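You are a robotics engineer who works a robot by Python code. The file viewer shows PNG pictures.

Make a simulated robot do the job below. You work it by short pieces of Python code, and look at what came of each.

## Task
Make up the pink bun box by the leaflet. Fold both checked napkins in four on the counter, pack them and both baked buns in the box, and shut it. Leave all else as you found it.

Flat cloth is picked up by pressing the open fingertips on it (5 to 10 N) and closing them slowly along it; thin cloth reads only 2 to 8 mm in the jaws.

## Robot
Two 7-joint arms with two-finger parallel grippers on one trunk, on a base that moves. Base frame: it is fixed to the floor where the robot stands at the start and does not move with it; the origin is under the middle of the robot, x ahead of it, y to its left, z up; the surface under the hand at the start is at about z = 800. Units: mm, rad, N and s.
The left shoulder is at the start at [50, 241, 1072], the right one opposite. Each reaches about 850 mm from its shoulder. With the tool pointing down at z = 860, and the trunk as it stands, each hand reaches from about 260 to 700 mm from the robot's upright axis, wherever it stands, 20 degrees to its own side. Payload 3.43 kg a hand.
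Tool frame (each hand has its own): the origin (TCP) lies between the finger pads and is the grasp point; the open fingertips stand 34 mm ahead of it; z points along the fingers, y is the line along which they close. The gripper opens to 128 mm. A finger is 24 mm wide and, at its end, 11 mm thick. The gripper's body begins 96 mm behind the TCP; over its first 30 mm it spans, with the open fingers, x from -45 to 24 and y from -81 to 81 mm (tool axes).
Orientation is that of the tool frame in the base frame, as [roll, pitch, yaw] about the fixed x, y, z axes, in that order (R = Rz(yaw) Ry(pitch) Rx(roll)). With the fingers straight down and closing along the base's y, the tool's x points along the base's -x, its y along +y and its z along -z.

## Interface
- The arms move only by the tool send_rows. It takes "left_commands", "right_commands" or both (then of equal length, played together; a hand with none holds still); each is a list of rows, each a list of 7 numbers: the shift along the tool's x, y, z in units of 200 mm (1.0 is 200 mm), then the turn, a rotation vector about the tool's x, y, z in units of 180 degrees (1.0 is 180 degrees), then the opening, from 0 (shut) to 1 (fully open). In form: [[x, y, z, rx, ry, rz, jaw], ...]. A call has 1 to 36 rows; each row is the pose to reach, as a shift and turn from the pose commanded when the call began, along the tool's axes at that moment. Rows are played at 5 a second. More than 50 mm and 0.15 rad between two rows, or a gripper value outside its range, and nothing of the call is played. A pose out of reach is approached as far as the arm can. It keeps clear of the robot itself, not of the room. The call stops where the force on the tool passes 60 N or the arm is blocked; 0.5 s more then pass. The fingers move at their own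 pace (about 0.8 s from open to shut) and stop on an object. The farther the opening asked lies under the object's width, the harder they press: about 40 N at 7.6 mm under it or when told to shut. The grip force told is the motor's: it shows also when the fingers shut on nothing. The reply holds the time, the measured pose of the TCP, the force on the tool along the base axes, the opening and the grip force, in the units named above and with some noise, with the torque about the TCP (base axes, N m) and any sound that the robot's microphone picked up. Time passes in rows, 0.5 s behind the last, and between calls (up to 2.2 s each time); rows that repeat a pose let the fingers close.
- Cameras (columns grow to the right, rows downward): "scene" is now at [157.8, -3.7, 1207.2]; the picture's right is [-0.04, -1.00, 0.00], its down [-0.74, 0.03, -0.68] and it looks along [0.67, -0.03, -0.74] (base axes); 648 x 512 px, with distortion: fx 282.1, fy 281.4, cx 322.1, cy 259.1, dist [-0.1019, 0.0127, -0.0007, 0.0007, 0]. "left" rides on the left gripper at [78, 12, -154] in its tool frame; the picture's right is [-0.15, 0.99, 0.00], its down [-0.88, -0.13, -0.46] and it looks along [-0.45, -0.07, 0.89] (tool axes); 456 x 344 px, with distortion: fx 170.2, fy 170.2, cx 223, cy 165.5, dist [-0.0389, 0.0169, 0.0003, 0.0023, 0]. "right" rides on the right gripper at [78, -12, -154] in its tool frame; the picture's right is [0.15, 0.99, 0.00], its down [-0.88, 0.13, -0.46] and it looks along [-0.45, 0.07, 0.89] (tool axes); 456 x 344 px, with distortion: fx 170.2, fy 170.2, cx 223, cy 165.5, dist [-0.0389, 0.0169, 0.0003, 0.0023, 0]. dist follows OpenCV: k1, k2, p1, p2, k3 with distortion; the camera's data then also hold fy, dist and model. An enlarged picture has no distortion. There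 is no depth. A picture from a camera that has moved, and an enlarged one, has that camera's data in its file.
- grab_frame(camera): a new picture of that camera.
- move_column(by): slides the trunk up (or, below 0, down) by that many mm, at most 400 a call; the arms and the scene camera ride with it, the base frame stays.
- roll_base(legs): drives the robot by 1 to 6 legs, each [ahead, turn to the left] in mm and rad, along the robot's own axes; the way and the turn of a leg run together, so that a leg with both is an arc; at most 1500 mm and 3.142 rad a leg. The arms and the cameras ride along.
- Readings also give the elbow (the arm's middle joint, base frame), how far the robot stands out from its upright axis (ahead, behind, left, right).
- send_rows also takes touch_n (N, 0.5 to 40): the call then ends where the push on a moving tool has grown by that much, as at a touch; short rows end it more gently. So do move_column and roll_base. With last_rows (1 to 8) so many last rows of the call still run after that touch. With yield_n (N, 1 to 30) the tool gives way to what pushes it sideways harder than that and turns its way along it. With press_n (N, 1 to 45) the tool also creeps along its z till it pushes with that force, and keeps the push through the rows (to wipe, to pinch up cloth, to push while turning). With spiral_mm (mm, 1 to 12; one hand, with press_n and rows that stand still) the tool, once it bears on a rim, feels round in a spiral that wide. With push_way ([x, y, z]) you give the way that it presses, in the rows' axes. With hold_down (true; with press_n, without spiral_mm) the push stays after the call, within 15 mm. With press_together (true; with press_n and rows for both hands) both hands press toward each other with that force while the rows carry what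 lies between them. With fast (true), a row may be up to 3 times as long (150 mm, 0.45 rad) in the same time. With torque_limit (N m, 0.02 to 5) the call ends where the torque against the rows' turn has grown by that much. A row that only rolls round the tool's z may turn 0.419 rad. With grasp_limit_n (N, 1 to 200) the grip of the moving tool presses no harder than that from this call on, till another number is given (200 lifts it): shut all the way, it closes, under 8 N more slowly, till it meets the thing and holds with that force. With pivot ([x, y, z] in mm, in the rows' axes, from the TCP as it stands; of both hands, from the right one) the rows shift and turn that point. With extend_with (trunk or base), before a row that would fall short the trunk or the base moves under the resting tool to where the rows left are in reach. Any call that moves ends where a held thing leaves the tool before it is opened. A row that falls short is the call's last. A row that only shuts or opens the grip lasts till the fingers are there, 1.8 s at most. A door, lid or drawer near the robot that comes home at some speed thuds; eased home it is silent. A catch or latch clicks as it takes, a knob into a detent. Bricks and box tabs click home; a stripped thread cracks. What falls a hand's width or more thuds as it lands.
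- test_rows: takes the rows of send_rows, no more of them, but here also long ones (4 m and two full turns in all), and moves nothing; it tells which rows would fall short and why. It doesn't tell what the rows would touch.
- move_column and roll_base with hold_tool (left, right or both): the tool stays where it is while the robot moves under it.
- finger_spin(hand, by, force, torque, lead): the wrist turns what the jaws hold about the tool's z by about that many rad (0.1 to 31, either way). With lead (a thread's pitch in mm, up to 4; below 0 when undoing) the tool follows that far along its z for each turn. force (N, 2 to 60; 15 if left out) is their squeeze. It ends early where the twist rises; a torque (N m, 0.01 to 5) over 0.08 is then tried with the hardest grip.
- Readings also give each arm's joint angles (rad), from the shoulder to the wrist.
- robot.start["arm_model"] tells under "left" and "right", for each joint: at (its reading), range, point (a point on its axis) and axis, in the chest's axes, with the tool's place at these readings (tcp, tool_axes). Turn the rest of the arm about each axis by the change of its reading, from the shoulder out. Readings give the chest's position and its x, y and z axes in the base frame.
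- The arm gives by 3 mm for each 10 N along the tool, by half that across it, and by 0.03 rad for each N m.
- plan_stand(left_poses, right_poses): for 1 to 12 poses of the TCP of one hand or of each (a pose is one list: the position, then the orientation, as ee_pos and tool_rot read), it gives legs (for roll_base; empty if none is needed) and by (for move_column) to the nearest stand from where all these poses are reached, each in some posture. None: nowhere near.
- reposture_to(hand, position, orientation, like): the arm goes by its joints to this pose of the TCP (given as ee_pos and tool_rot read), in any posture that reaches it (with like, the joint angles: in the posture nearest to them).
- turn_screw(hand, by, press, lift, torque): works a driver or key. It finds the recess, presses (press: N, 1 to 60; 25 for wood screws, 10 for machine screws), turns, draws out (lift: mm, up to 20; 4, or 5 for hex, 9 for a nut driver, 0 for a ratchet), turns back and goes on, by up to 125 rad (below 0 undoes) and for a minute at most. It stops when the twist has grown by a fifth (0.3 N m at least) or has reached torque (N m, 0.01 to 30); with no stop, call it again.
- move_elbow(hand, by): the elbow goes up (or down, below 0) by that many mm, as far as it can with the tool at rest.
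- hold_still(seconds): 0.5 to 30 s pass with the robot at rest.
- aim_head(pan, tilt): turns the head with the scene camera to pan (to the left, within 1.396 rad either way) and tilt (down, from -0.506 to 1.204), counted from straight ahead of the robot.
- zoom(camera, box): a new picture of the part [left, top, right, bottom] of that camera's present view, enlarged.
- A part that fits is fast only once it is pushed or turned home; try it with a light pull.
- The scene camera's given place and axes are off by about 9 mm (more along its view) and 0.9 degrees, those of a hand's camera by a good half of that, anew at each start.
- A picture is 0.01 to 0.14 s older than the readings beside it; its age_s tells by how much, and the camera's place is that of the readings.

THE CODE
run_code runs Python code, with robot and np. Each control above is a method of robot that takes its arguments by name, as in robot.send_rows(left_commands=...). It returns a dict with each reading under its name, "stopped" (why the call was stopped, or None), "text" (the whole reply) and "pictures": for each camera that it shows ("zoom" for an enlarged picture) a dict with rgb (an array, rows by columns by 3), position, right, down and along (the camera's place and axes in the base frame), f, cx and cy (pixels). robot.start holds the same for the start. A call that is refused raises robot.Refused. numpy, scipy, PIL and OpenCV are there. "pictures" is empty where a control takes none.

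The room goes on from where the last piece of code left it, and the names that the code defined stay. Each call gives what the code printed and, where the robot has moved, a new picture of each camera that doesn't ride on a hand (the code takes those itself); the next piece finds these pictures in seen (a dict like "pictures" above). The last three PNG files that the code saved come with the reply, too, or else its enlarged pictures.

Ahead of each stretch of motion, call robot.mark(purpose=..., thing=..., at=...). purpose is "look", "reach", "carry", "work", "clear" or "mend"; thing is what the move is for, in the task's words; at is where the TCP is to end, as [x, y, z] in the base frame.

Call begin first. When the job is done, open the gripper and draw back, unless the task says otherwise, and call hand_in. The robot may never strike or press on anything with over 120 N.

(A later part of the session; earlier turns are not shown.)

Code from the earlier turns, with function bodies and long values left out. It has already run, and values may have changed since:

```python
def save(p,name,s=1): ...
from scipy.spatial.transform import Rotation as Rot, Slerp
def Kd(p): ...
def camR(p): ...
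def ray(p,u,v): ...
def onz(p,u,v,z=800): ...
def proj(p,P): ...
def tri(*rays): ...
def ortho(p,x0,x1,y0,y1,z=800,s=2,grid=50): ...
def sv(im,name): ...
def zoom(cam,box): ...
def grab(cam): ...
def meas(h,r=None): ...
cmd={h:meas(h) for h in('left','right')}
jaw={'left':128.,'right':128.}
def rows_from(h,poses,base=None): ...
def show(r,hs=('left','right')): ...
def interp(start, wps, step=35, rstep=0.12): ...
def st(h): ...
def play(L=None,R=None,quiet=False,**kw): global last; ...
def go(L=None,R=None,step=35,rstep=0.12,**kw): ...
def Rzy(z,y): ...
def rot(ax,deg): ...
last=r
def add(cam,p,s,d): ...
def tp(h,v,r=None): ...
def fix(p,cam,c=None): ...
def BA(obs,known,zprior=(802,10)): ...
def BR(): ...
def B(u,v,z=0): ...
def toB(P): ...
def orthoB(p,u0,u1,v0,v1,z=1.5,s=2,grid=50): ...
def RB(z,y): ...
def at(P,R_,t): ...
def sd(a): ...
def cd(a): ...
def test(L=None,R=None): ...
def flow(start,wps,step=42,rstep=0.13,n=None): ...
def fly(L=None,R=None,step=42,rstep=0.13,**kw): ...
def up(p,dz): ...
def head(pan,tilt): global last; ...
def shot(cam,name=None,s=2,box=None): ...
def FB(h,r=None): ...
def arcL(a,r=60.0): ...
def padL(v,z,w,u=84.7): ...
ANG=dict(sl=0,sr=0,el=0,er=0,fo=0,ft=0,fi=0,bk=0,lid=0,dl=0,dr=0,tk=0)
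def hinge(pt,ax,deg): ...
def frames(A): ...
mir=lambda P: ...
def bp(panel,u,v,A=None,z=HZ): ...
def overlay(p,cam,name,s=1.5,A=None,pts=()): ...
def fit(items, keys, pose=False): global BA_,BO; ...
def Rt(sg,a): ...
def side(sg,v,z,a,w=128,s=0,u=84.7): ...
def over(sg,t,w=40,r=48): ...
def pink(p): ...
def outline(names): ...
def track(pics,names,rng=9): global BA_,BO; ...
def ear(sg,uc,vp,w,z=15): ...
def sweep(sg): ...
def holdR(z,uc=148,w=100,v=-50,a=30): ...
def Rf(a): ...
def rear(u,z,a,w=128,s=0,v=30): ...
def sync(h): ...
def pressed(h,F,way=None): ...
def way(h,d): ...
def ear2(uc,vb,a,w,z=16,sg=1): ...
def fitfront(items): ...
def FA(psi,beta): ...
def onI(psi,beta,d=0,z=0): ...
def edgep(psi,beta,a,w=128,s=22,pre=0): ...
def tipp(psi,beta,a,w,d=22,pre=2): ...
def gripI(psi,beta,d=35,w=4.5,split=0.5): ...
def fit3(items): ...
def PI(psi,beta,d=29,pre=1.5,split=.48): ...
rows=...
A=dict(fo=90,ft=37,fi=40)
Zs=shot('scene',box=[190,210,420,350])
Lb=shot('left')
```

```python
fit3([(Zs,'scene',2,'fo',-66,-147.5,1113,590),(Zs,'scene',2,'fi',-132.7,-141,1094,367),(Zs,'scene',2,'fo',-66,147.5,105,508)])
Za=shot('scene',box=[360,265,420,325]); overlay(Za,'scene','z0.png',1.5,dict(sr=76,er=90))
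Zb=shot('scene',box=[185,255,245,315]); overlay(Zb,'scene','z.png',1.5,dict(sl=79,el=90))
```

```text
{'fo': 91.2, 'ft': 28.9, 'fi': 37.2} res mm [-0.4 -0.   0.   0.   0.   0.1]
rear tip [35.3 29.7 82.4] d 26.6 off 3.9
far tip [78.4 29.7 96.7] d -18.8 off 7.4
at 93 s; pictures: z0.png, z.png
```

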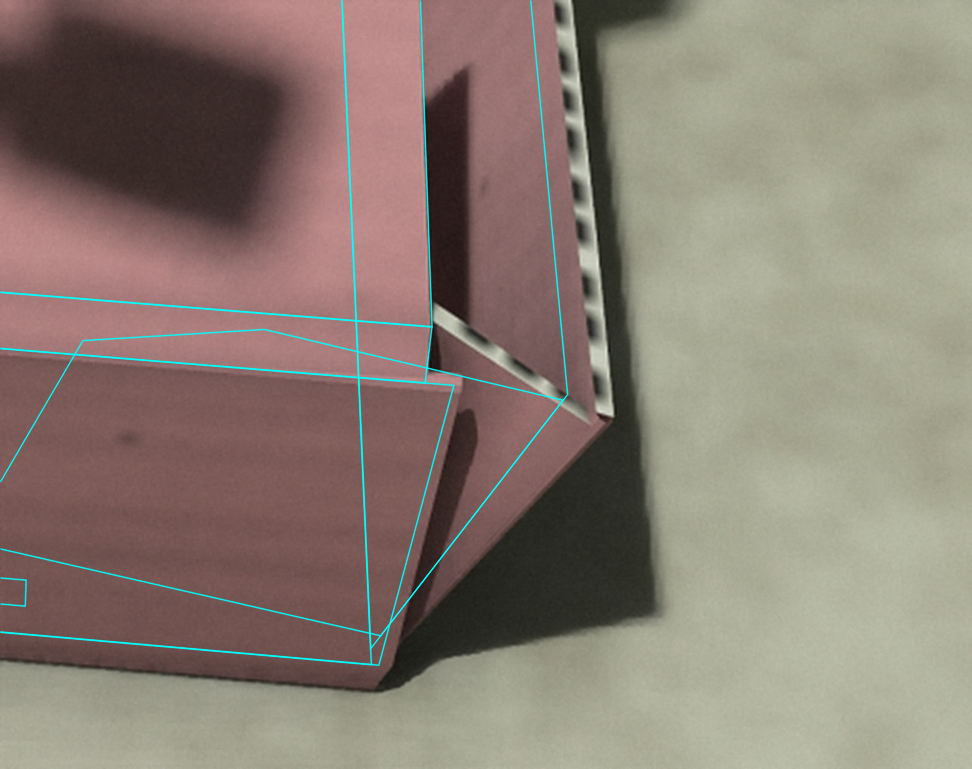

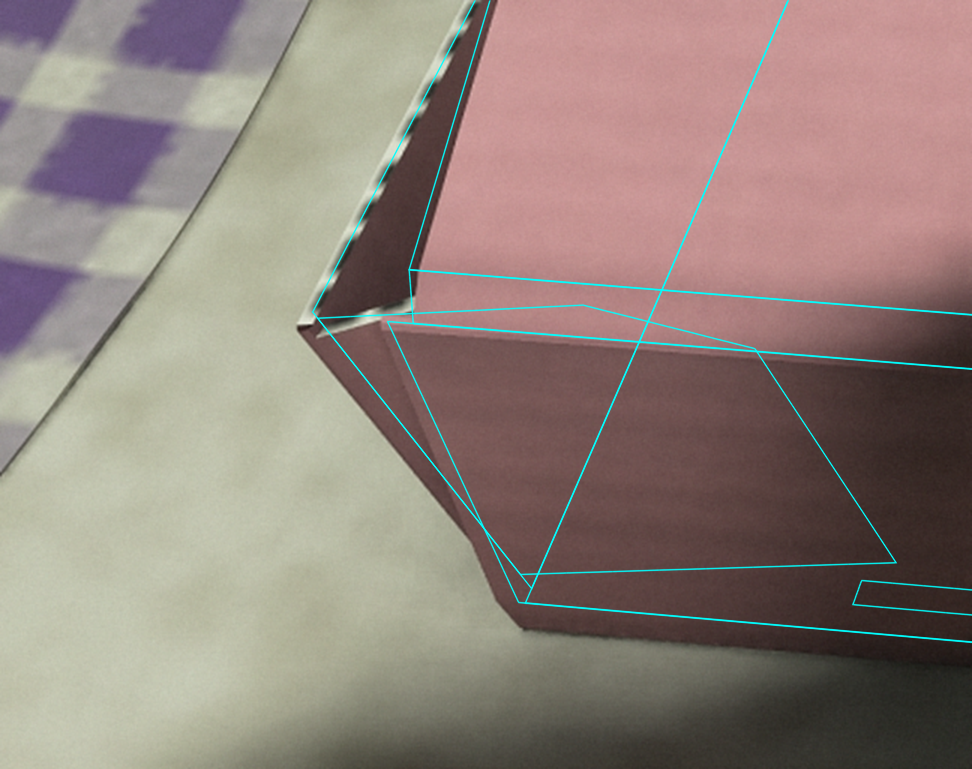

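```python
def fpose(u,z,a,w,y): return (at(B(u,30,z),Rf(a),[0,y,34]),Rf(a),w)
def rback(u,z,a,w): return fpose(u,z,a,w,w/2+11)
def fpad(u,z,a,w): return fpose(u,z,a,w,-w/2)
def fback(u,z,a,w): return fpose(u,z,a,w,-w/2-11)
print(toB(cmd['left'][0]+cmd['left'][1]@[0,23+11,34]))
rows=[rback(23,72,20,46),rback(23,71.5,20,34),rback(23,71.5,20,22),rback(23,71.5,19,12),rback(23,71.5,14,12),rback(23,71.5,8,12)]
rows+=[fback(56,75,2,12),fback(56,72.5,-4,12),fback(56,70.5,-8,12)]
r=play(L=rows); print(FB('left'),FB('right'),toB(tp('left',[0,-17,34])))
Zs=shot('scene',box=[190,210,420,350]); overlay(Zs,'scene','z0.png',2,dict(fo=90,ft=42,fi=48)); Lb=shot('left'); overlay(Lb,'left','l.png',2.5,dict(fo=90,ft=42,fi=48))
```

```text
[24.1 30.  74.1]
  [resync left err 9.6 mm 0.023 rad]
t 95.2 stopped: None
  left [486.2  47.4 915.2] [173.3   0.  -98.6] F [2.4, 2.8, 14.5] T [-0.71, -0.38, 0.12] w 12.1 g 0.7 q [2.06, 0.15, -2.11, 1.29, -0.87, 1.4, -0.81] el [327.0, 269.0, 1212.0]
  > left joints allow a turn about the tool's z of: [2.269, -4.014]
[ 2.   3.1 14.5] [ 8.7 -0.1 21.9] [60.9 29.1 79.5]
at 95 s; pictures: scene, z0.png, l.png
```

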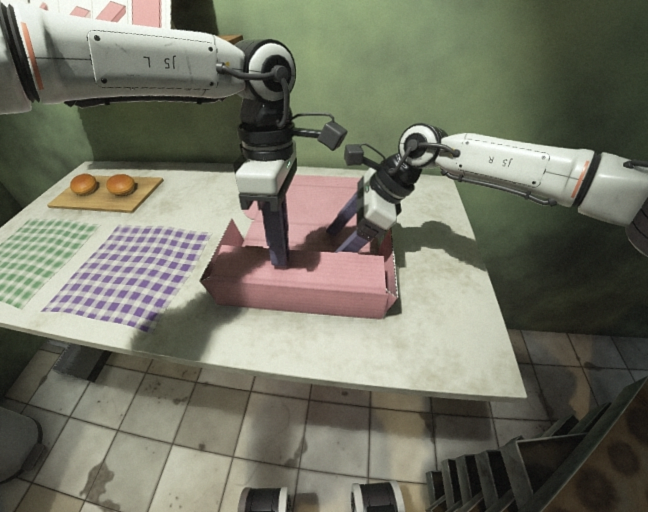

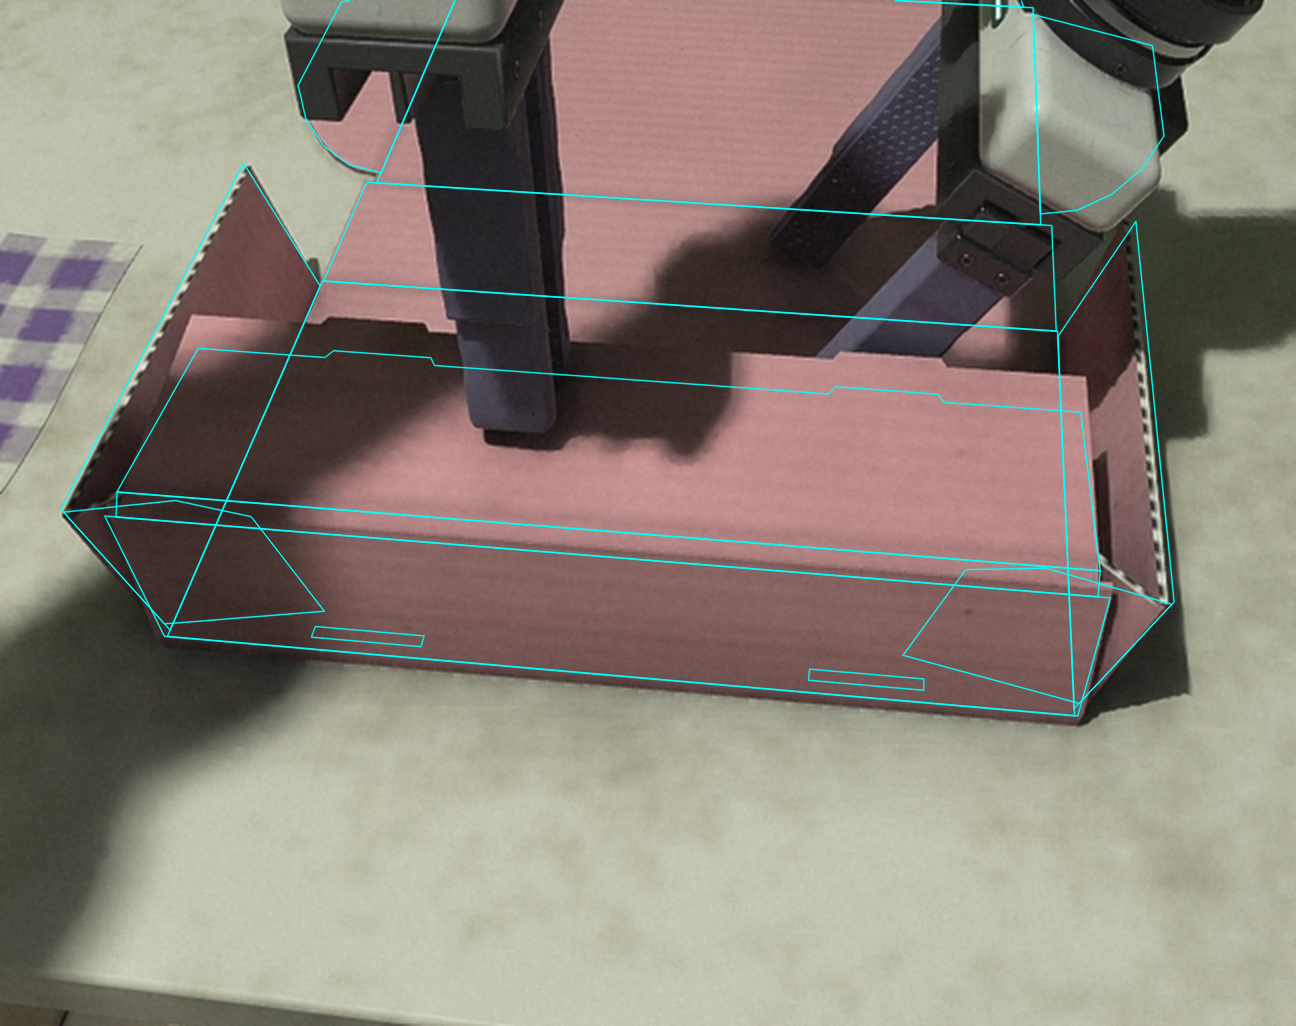

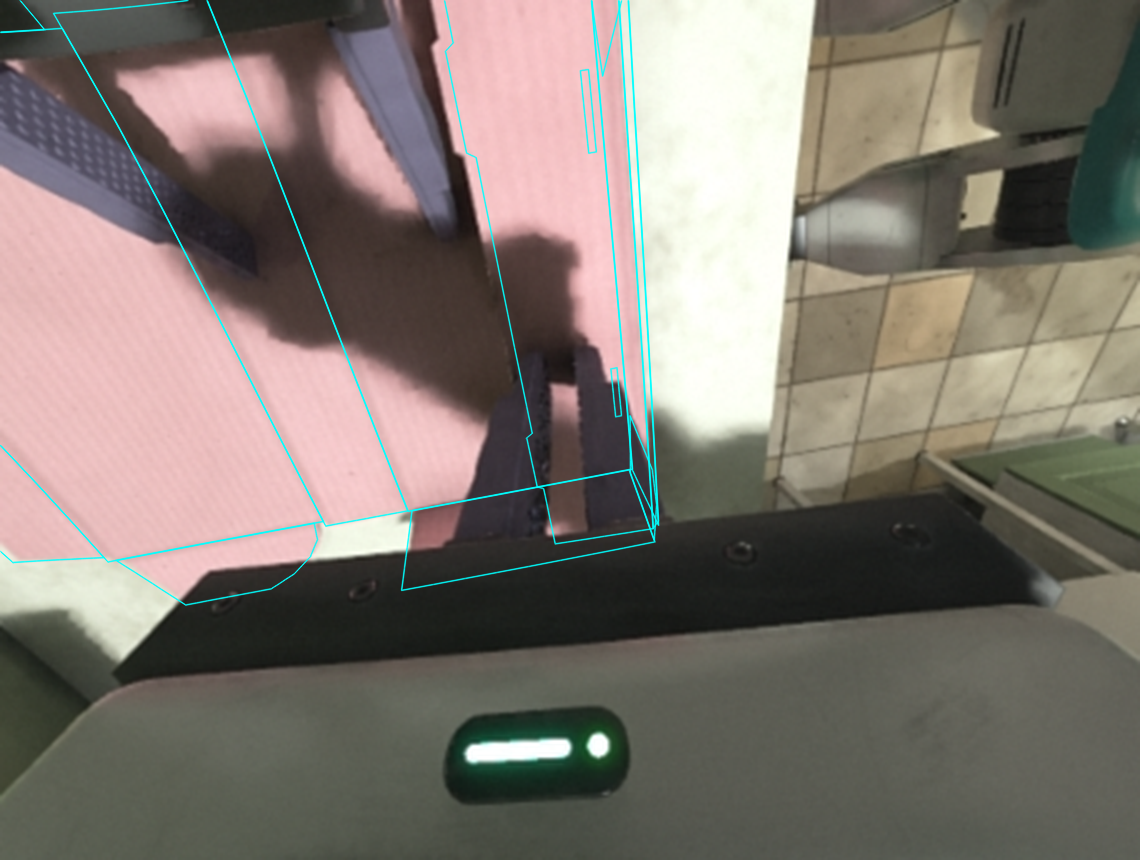

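```python
cmd['left']=rows[-1][:2]
def play(L=None,R=None,quiet=False,**kw):
    global last
    P={h:list(x) for h,x in(('left',L),('right',R)) if x}
    n=max(len(x) for x in P.values())
    for h in P: P[h]+= [P[h][-1]]*(n-len(P[h]))
    k=int(np.ceil(n/36)); m=int(np.ceil(n/k))
    for i in range(0,n,m):
        args={h+'_commands':rows_from(h,P[h][i:i+m]) for h in P}
        r=robot.send_rows(**args,**kw); last=r
        for h in P:
            p,R_,w=P[h][i:i+m][-1]; jaw[h]=w
            mp,mR=meas(h)
            err=np.linalg.norm(mp-p); aerr=np.linalg.norm(Rot.from_matrix(mR.T@R_).as_rotvec())
            if r['stopped'] or any(x in kw for x in('press_n','yield_n')):
                cmd[h]=(mp,mR)
                if r['stopped']: jaw[h]=r[h+'_width']
            else: cmd[h]=(np.array(p,float),R_)
            if (err>4 or aerr>0.04) and not quiet: print('  [',h,'off by',BR().T@(mp-p),'%.3f rad]'%aerr)
        if r['stopped']: break
    if not quiet: show(r,tuple(P))
    return r
robot.mark(purpose='work',thing='roll the inner front wall over the ears',at=list(fback(50,73,-8,12)[0]))
r=play(L=[fback(54,73,-8,12),fback(51,73.5,-8,12),fback(48,73,-8,12)]); print(FB('left'),FB('right'),toB(tp('left',[0,-17,34])))
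Zs=shot('scene',box=[190,210,420,350]); overlay(Zs,'scene','z0.png',2,dict(fo=90,ft=42,fi=48))
Za=shot('scene',box=[360,265,420,325]); overlay(Za,'scene','z.png',1.5,dict(fo=90,ft=42,fi=48,sr=80,er=90))
```

```text
[ left off by [ 5.3 -0.9  7.9] 0.031 rad]
t 96.1 stopped: None
  left [479.5  48.5 916.9] [173.8  -0.2 -98.6] F [6.1, -1.0, 13.3] T [-0.22, -0.49, 0.01] w 12.8 g 2.9 q [2.08, 0.17, -2.1, 1.35, -0.88, 1.38, -0.78] el [324.0, 275.0, 1217.0]
  > left joints allow a turn about the tool's z of: [2.269, -4.014]
[ 6.2 -0.1 13.3] [ 8.1 -0.5 22.5] [54.4 29.  81.3]
at 96 s; pictures: scene, z0.png, z.png
```

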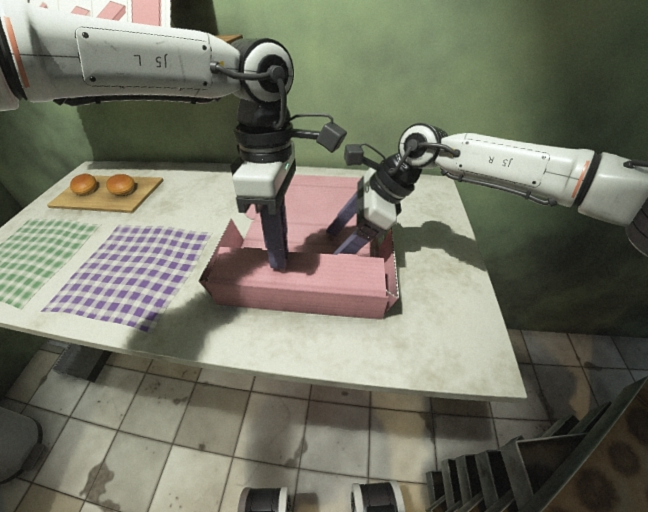

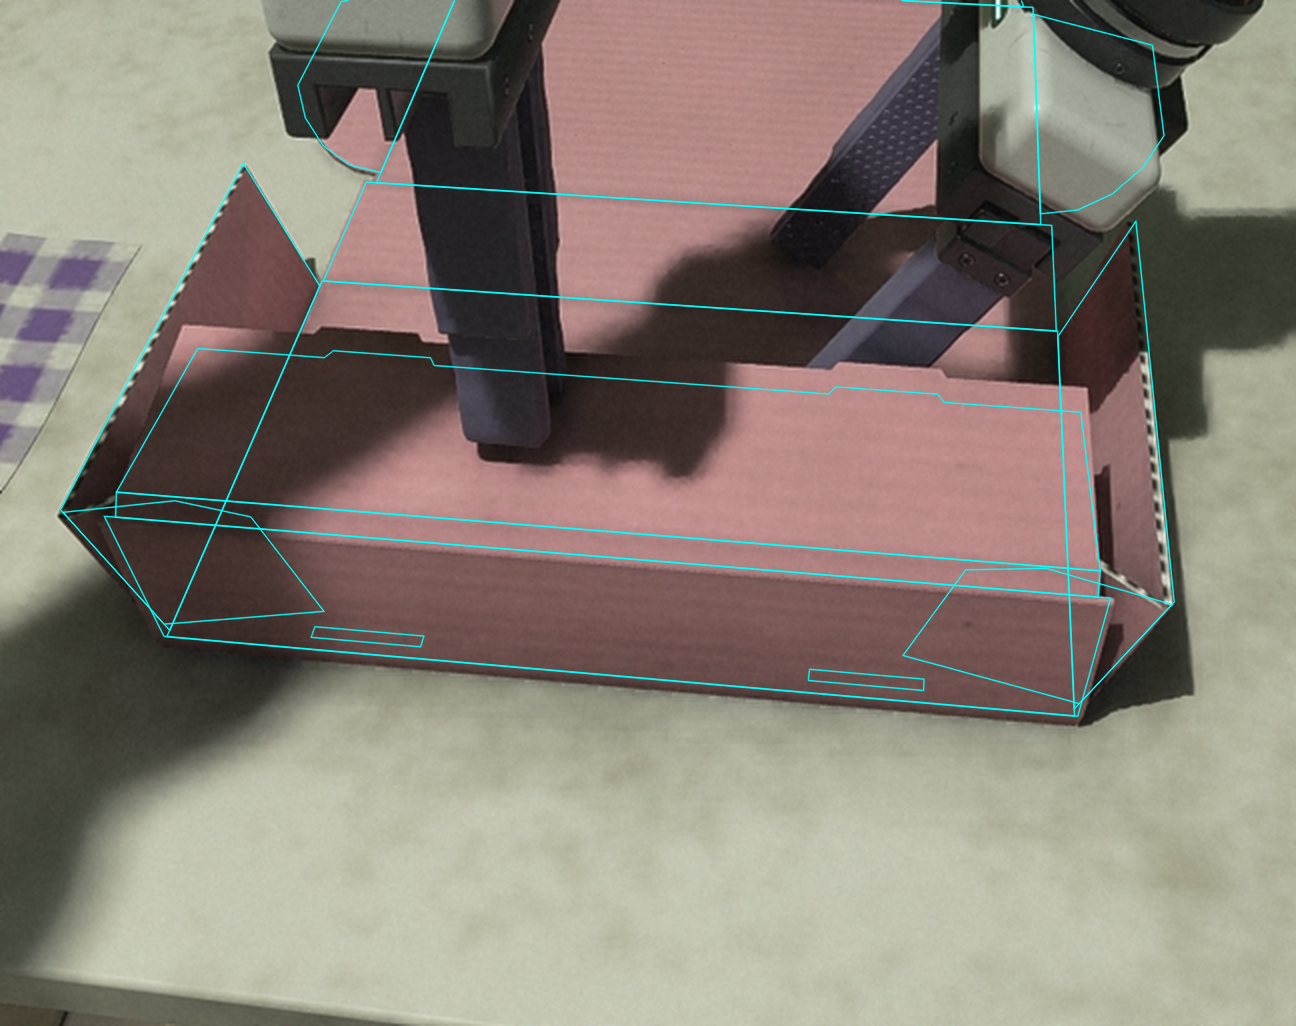

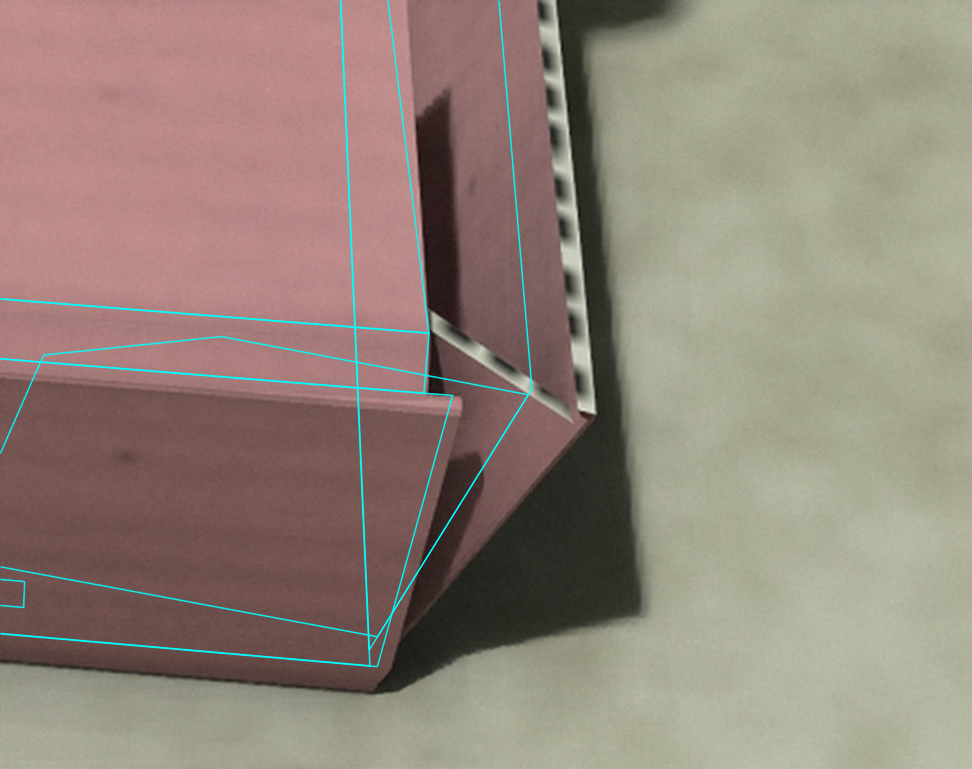

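```python
p,R_=meas('right'); cmd['right']=(p+BR()@np.array([-6,0,-11.]),R_)
def corner(v,z,u=42,a=27,w=90): return side(-1,v,z,a,w,u=u)
def mix(a,b,t,dp=(0,0,0)):
    return (a[0]+(b[0]-a[0])*t+BR()@np.array(dp,float),Slerp([0,1],Rot.from_matrix([a[1],b[1]]))(t).as_matrix(),a[2]+(b[2]-a[2])*t)
w1=holdR(45,150,100,-62); w3=corner(184,92,u=58); w2=mix(holdR(100,150,95,-120),w3,0.3,(10,0,0))
test(R=[w1,w2,w3,corner(178,56),corner(149.5,48),corner(149.5,20)])
robot.mark(purpose='mend',thing='ease the inner front wall off the ears',at=list(fback(51,86,-8,12)[0]))
r=play(L=[fback(50,78,-8,12),fback(51,83,-8,12),fback(51,86,-8,12)]); print(FB('left'),toB(tp('left',[0,-17,34])))
robot.mark(purpose='mend',thing='right side wall of the box',at=list(w3[0]))
r=fly(R=[w1,w2,w3]); print(BR().T@(meas('right')[0]-cmd['right'][0])); sync('right')
Zs=shot('scene',box=[190,210,420,350]); overlay(Zs,'scene','z0.png',2,dict(fo=88,ft=34,fi=40)); Rb=shot('right'); overlay(Rb,'right','r.png',2.5,dict(fo=88,ft=34,fi=40))
```

```text
every row is in reach
t 97.0 stopped: None
  left [477.6  48.7 923.6] [172.5   0.  -98.7] F [-0.5, -1.1, 2.9] T [-0.12, -0.03, -0.16] w 12.1 g 0.1 q [2.08, 0.16, -2.1, 1.32, -0.86, 1.42, -0.79] el [323.9, 273.0, 1217.0]
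  > left joints allow a turn about the tool's z of: [2.269, -4.014]
[-0.3 -1.2  2.9] [51.7 29.  87.7]
t 100.6 stopped: None
  right [ 470.5 -140.3  940.8] [154.3  -0.2 172. ] F [2.9, -1.3, 0.5] T [0.15, 0.46, 0.01] w 91.1 g 0.0 q [1.73, 0.87, -1.54, 1.78, -1.21, 1.31, -2.1] el [262.0, -466.0, 1110.0]
  > right joints allow a turn about the tool's z of: [5.585, -0.873]
[ 2.7  0.5 -1.9]
at 101 s; pictures: scene, z0.png, r.png
```

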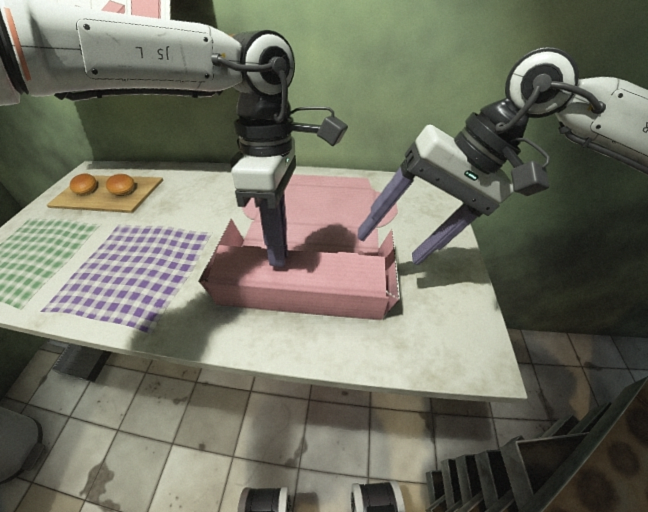

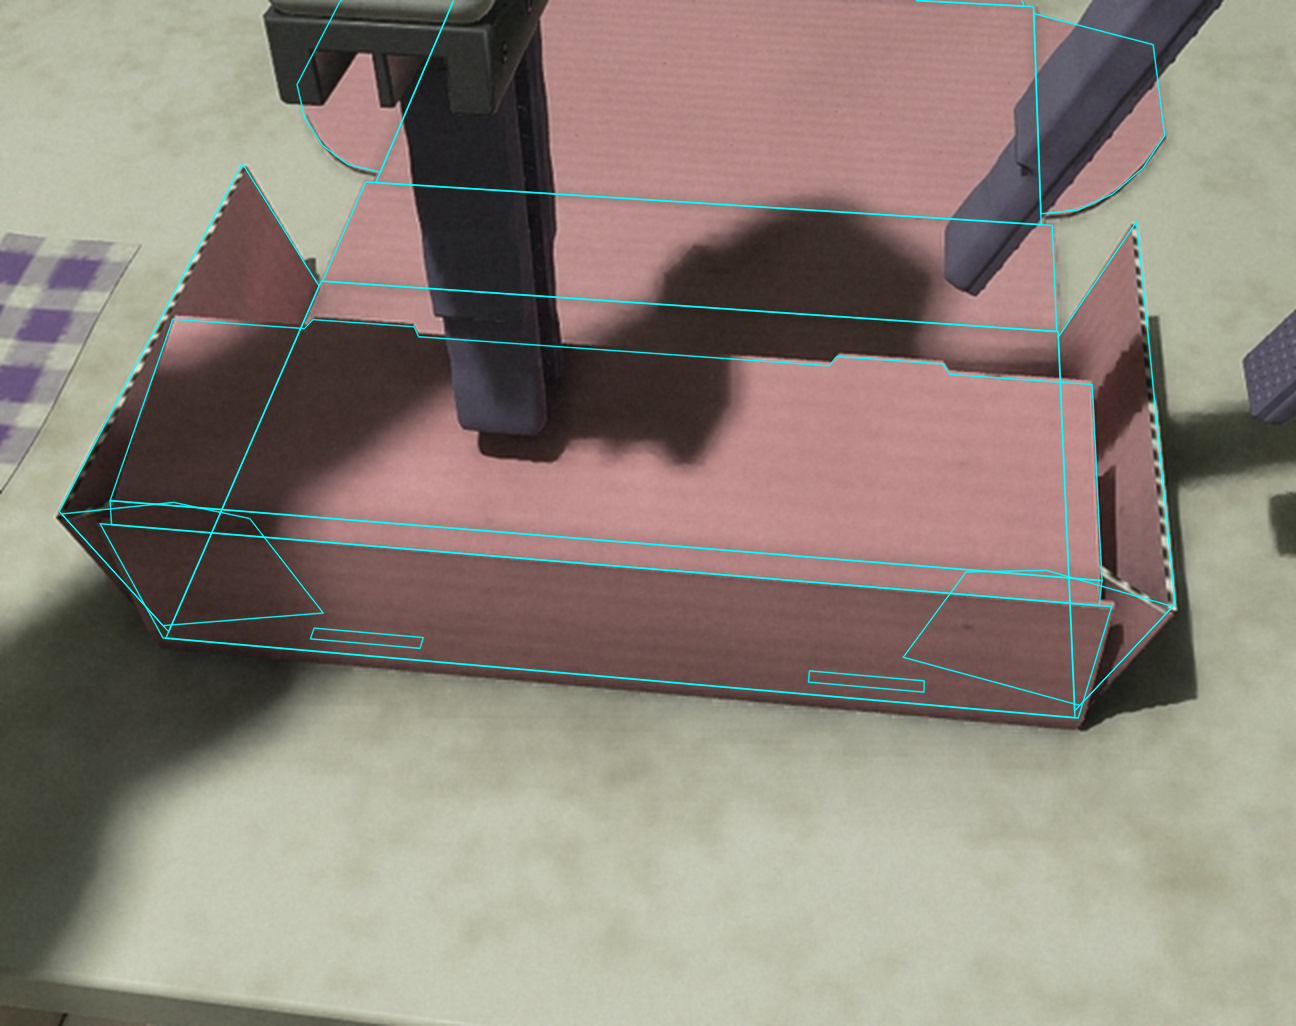

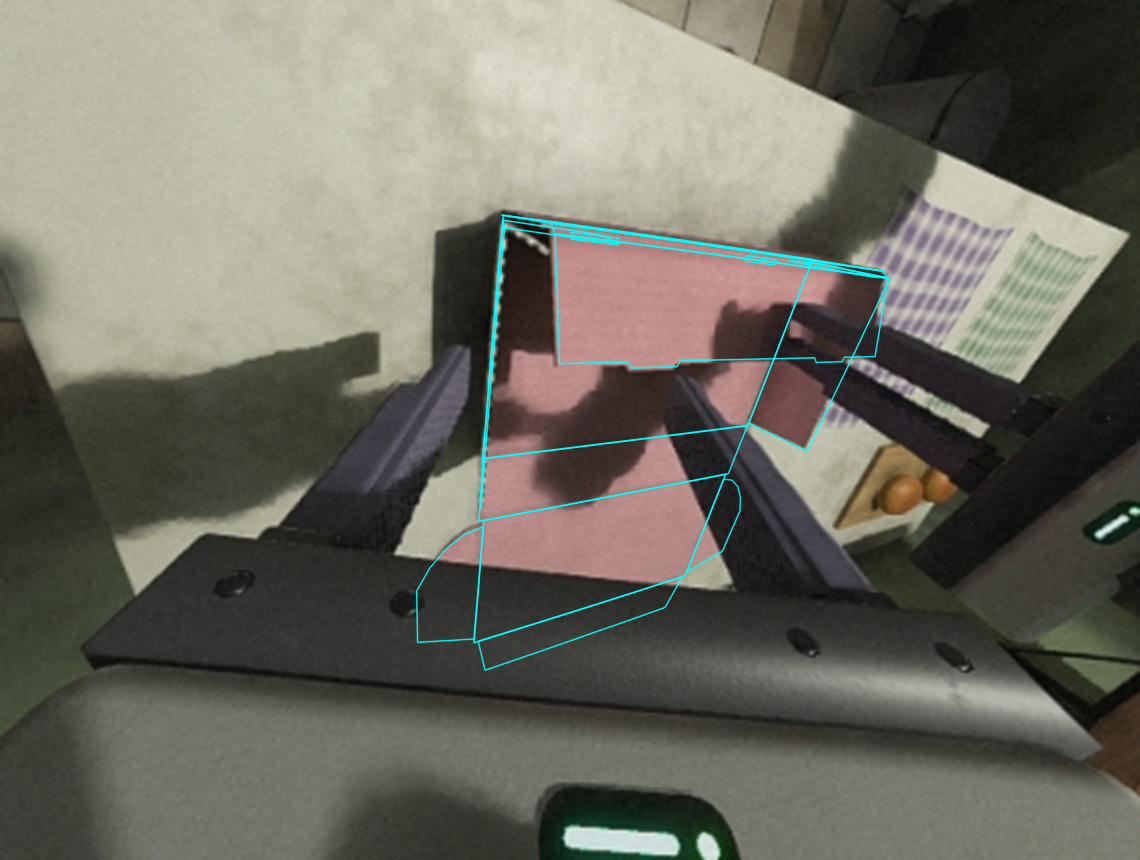

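```python
robot.mark(purpose='work',thing='square the right side wall',at=list(corner(149.5,45)[0]))
r=play(R=[corner(181,78,50),corner(177,60,44),corner(170,53),corner(161,52),corner(154,51),corner(150,49),corner(149.5,45.5)])
print(FB('left'),FB('right'),toB(tp('right',[0,-45,34])),toB(tp('right',[-12,45,34])))
A=dict(fo=88,ft=34,fi=40,sr=89)
Zs=shot('scene',box=[190,210,420,350]); overlay(Zs,'scene','z0.png',2,A); Rb=shot('right'); overlay(Rb,'right','r.png',2.5,A)
```

```text
t 102.3 stopped: None
  right [ 456.9 -103.4  897. ] [153.    0.1 171.2] F [0.4, -2.6, 3.4] T [-0.05, -0.07, 0.05] w 91.1 g 0.7 q [1.68, 0.84, -1.6, 1.88, -1.3, 1.16, -1.98] el [271.0, -458.0, 1098.0]
  > right joints allow a turn about the tool's z of: [5.411, -1.047]
[-2.1  0.3  3.8] [ 0.8 -2.5  3.4] [  41.7 -149.1   46.3] [ 53.8 -68.9  87.2]
at 102 s; pictures: scene, z0.png, r.png
```

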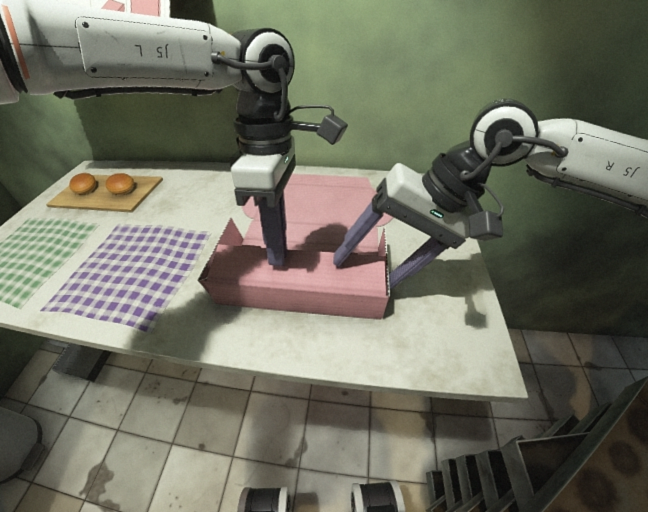

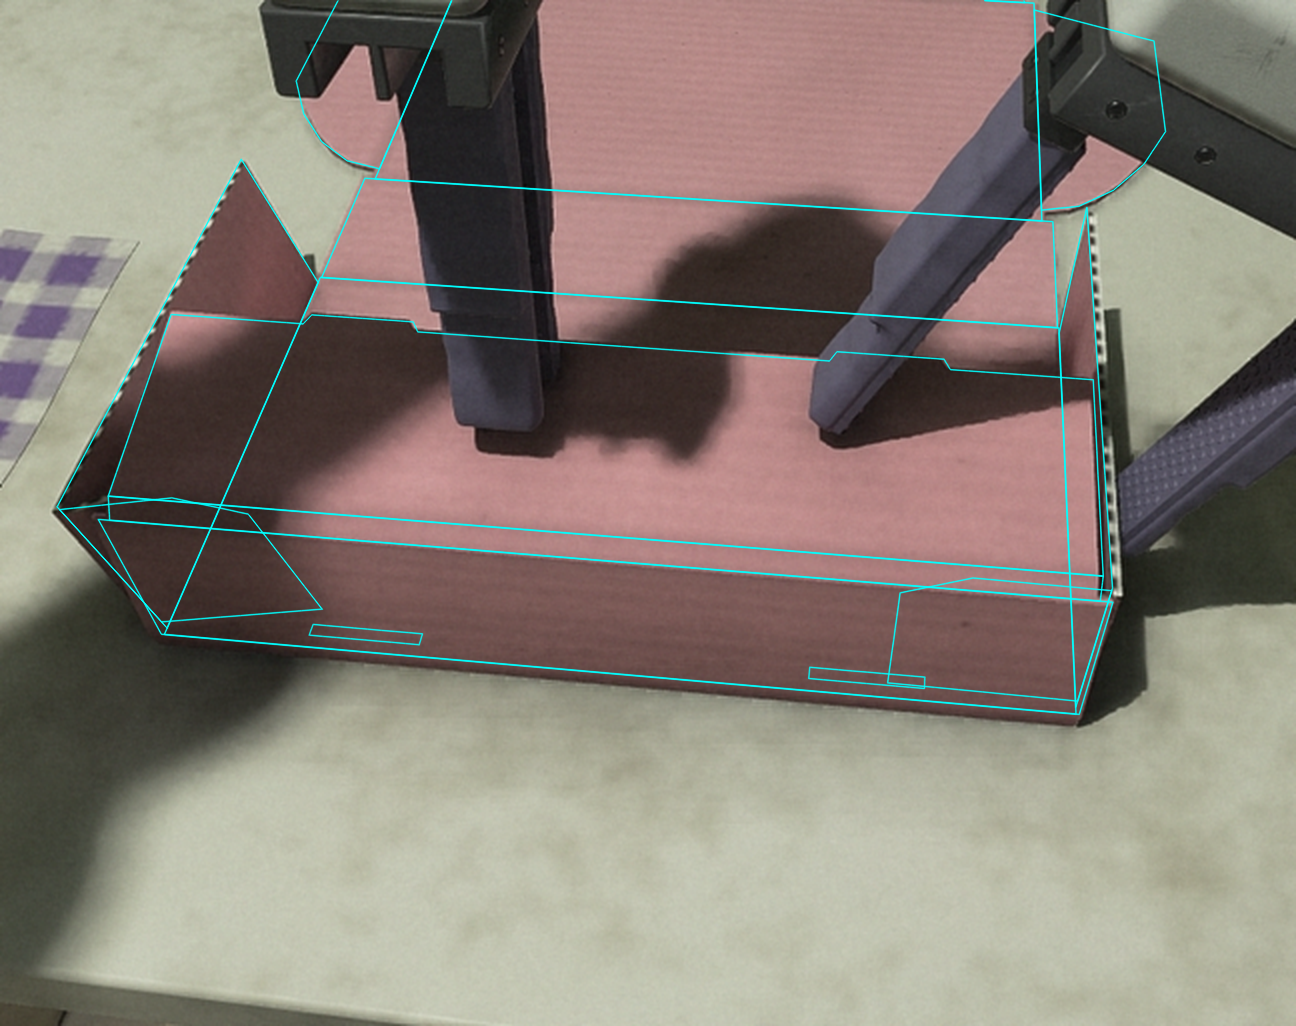

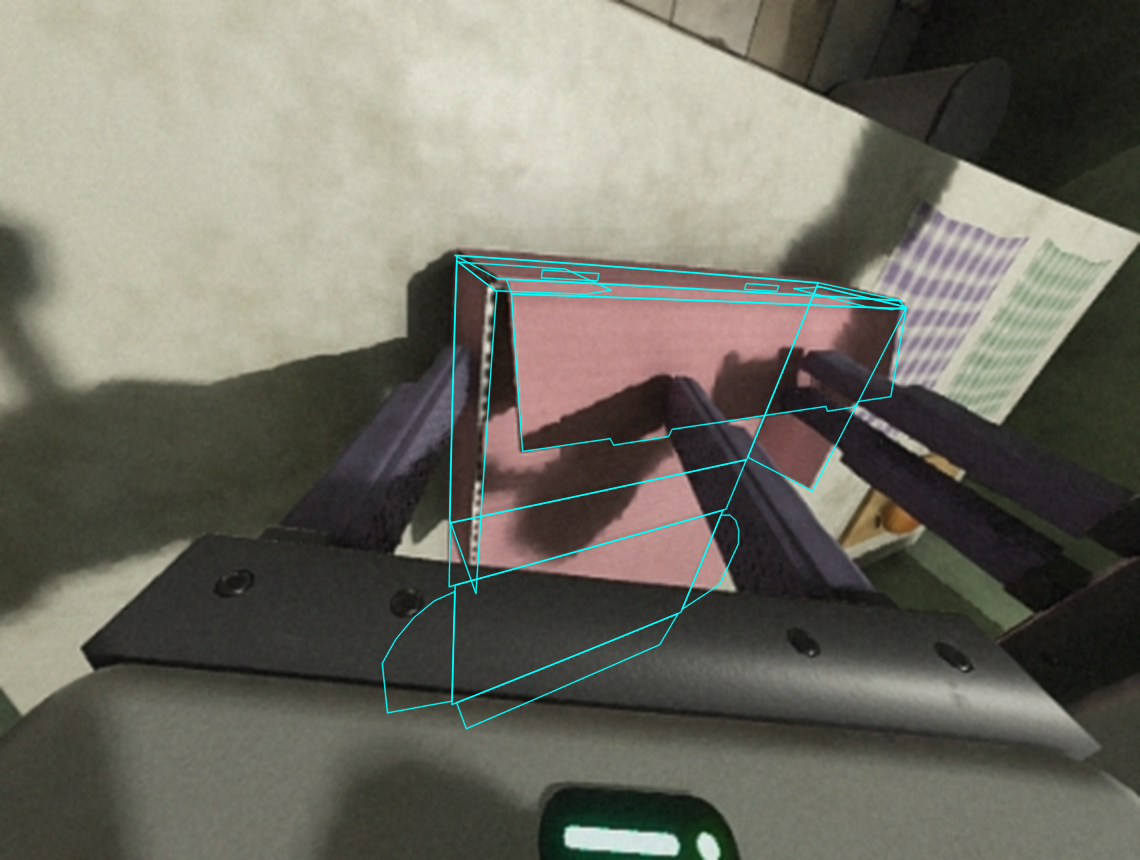

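```python
def lpose(u,v,z,w=12,a=0): return (at(B(u,v,z),Rf(a),[0,0,34]),Rf(a),w)
robot.mark(purpose='work',thing='square the left side wall',at=list(lpose(42,161.5,46)[0]))
a=flow(st('left'),[lpose(35,38,104,12,-6),lpose(38,130,108,12,-2),lpose(42,183,85),lpose(42,186,52)],step=38)+[lpose(42,177,46),lpose(42,167,46),lpose(42,161.5,46)]
r=play(L=a,R=[corner(149.5,44,u=42.5)])
print(FB('left'),FB('right'),toB(tp('left',[12,0,34])))
robot.mark(purpose='work',thing='roll the inner front wall over the ears',at=list(corner(149.5,24)[0]))
r=play(R=[corner(149.5,38,u=44),corner(149.5,32,u=45.5),corner(149.5,27,u=45.5),corner(149.5,23,u=45)])
print(FB('left'),FB('right'),toB(tp('right',[12,45,34])))
A=dict(fo=89,ft=50,fi=55,sr=89,sl=89)
Zs=shot('scene',box=[190,210,420,350]); overlay(Zs,'scene','z0.png',2,A); Rb=shot('right'); overlay(Rb,'right','r.png',2.5,A); Lb=shot('left'); overlay(Lb,'left','l.png',2.5,A)
```

```text
t 105.4 stopped: None
  left [499.1 179.1 880. ] [179.7  -0.1 -98.6] F [2.3, 4.7, 0.0] T [-0.51, 0.37, 0.1] w 12.1 g 0.6 q [2.08, 0.53, -2.18, 1.59, -1.11, 1.26, -0.87] el [296.0, 384.0, 1199.0]
  right [ 457.3 -104.1  896.1] [152.7   0.3 171.3] F [-1.3, -2.4, 5.1] T [0.04, -0.2, -0.12] w 91.3 g 1.7 q [1.68, 0.84, -1.6, 1.88, -1.3, 1.15, -1.99] el [270.0, -459.0, 1097.0]
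  > left joints allow a turn about the tool's z of: [2.094, -4.014]
  > right joints allow a turn about the tool's z of: [5.411, -1.047]
[1.6 5.  0. ] [-0.9 -2.6  5.1] [ 40.7 149.1  46. ]
t 106.5 stopped: None
  right [ 461.  -104.6  876.7] [152.3   0.3 171. ] F [1.2, -1.8, 7.0] T [0.09, -0.01, -0.06] w 91.3 g 0.5 q [1.64, 0.84, -1.62, 1.87, -1.34, 1.11, -2.0] el [271.0, -459.0, 1088.0]
  > right joints allow a turn about the tool's z of: [5.411, -0.873]
[0.9 4.1 0.4] [ 1.5 -1.6  7. ] [ 34.3 -69.3  67.5]
at 107 s; pictures: scene, z0.png, r.png, l.png
```

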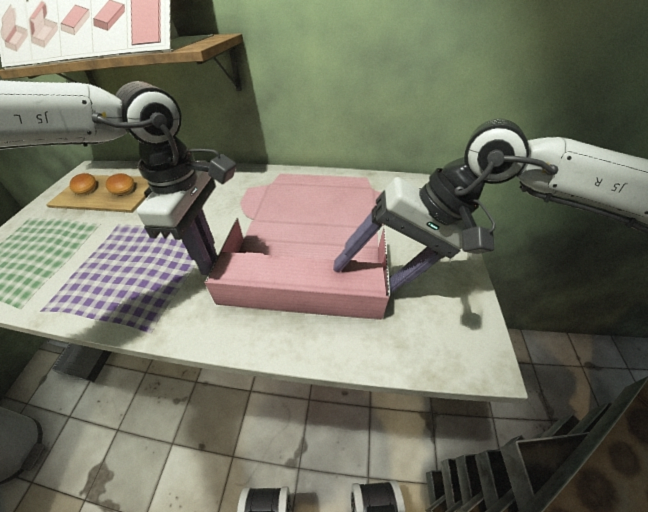

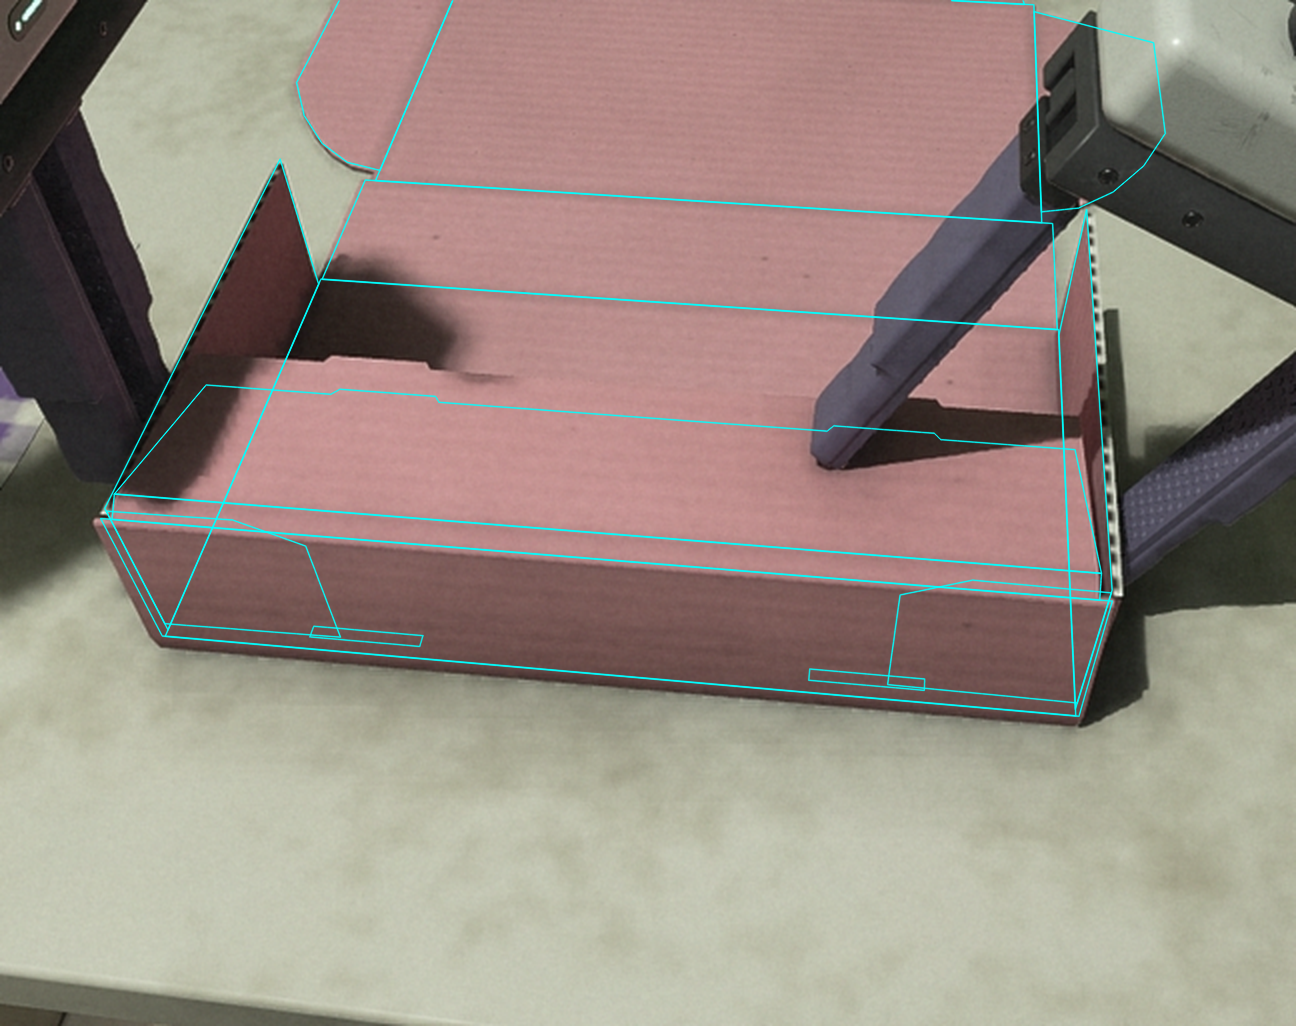

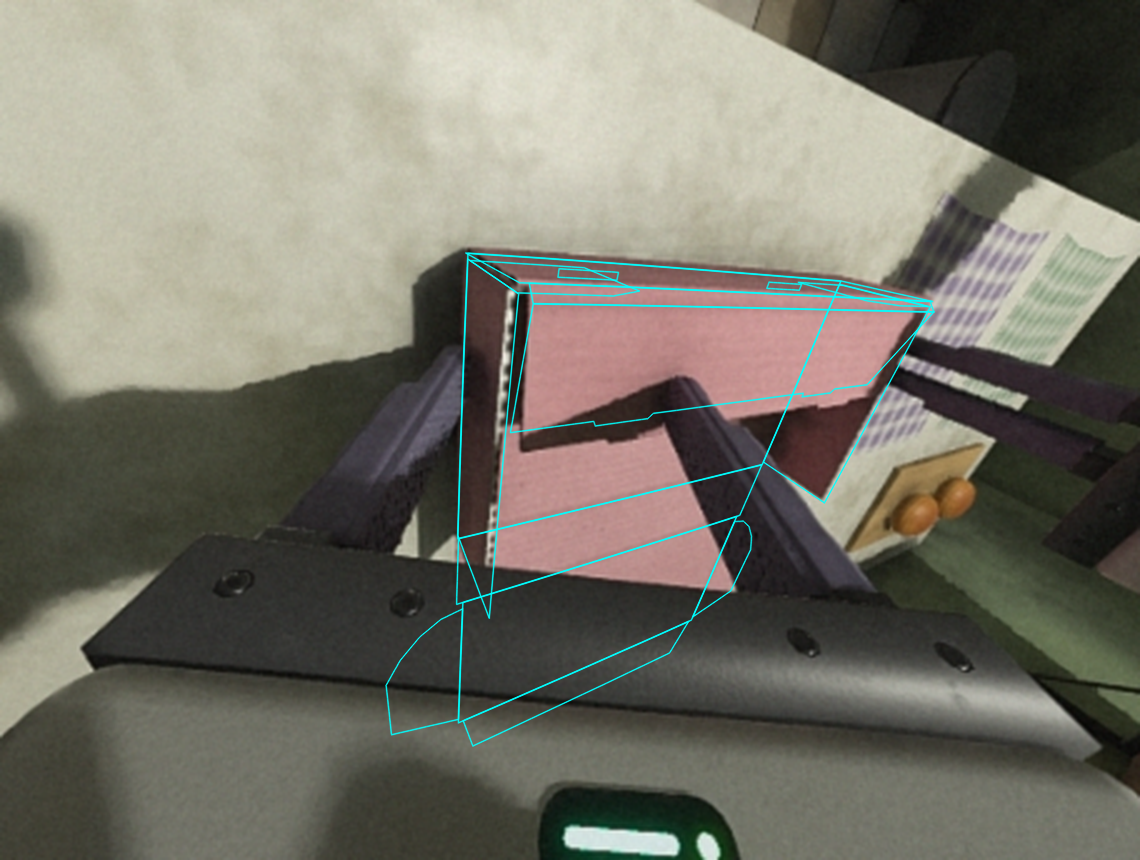

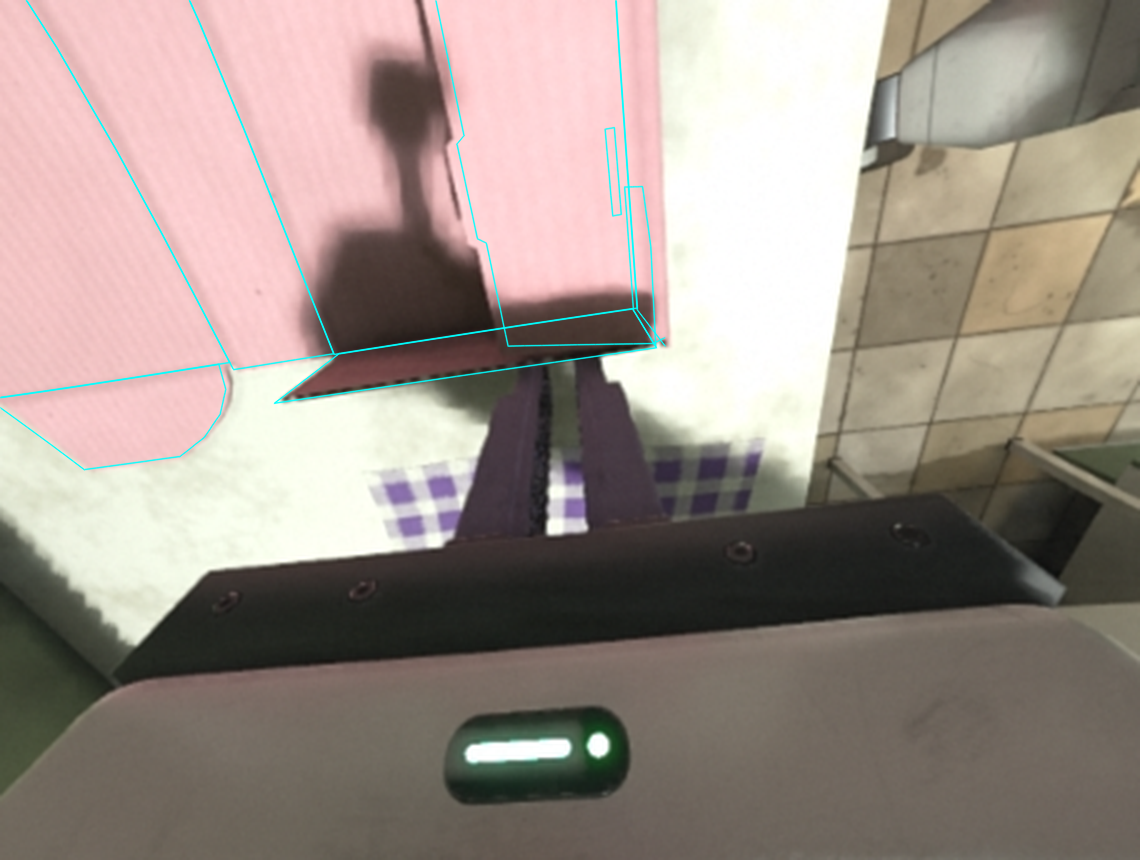

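```python
r=play(R=[corner(149.5,19,u=44.5),corner(149.5,15,u=43.7),corner(149.5,11,u=42.7)])
print(FB('left'),FB('right'),toB(tp('right',[12,45,34])))
Zs0=shot('scene',box=[190,210,420,350]); A=dict(fo=89,ft=57,fi=62,sr=89,sl=89); overlay(Zs0,'scene','z0.png',2,A)
robot.mark(purpose='reach',thing='double front wall of the box',at=list(lpose(14,60,56,66)[0]))
a=flow(st('left'),[lpose(42,170,50),lpose(36,168,82,30),lpose(18,110,90,66),lpose(14,64,80,66),lpose(14,60,56,66)],step=32)
r=play(L=a)
Zs=shot('scene',box=[190,210,420,350]); overlay(Zs,'scene','z.png',2,A); Lb=shot('left'); overlay(Lb,'left','l.png',2.5,A)
```

```text
t 107.6 stopped: None
  right [ 459.1 -104.3  864.6] [152.2   0.2 170.9] F [1.7, -2.6, 7.3] T [0.17, 0.07, -0.07] w 91.3 g 0.4 q [1.61, 0.85, -1.63, 1.88, -1.36, 1.09, -2.0] el [270.0, -460.0, 1082.0]
  > right joints allow a turn about the tool's z of: [5.411, -0.873]
[1.  3.9 0.7] [ 2.1 -2.3  7.3] [ 32.4 -69.3  55.5]
t 109.4 stopped: None
  left [455.7  81.9 890.9] [180.    0.3 -98.6] F [0.7, 0.6, 2.1] T [-0.15, 0.04, 0.21] w 65.8 g 0.0 q [2.12, 0.33, -2.12, 1.67, -1.05, 1.22, -0.63] el [310.0, 326.0, 1221.0]
  > left joints allow a turn about the tool's z of: [2.443, -3.84]
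at 109 s; pictures: scene, z0.png, z.png, l.png
```

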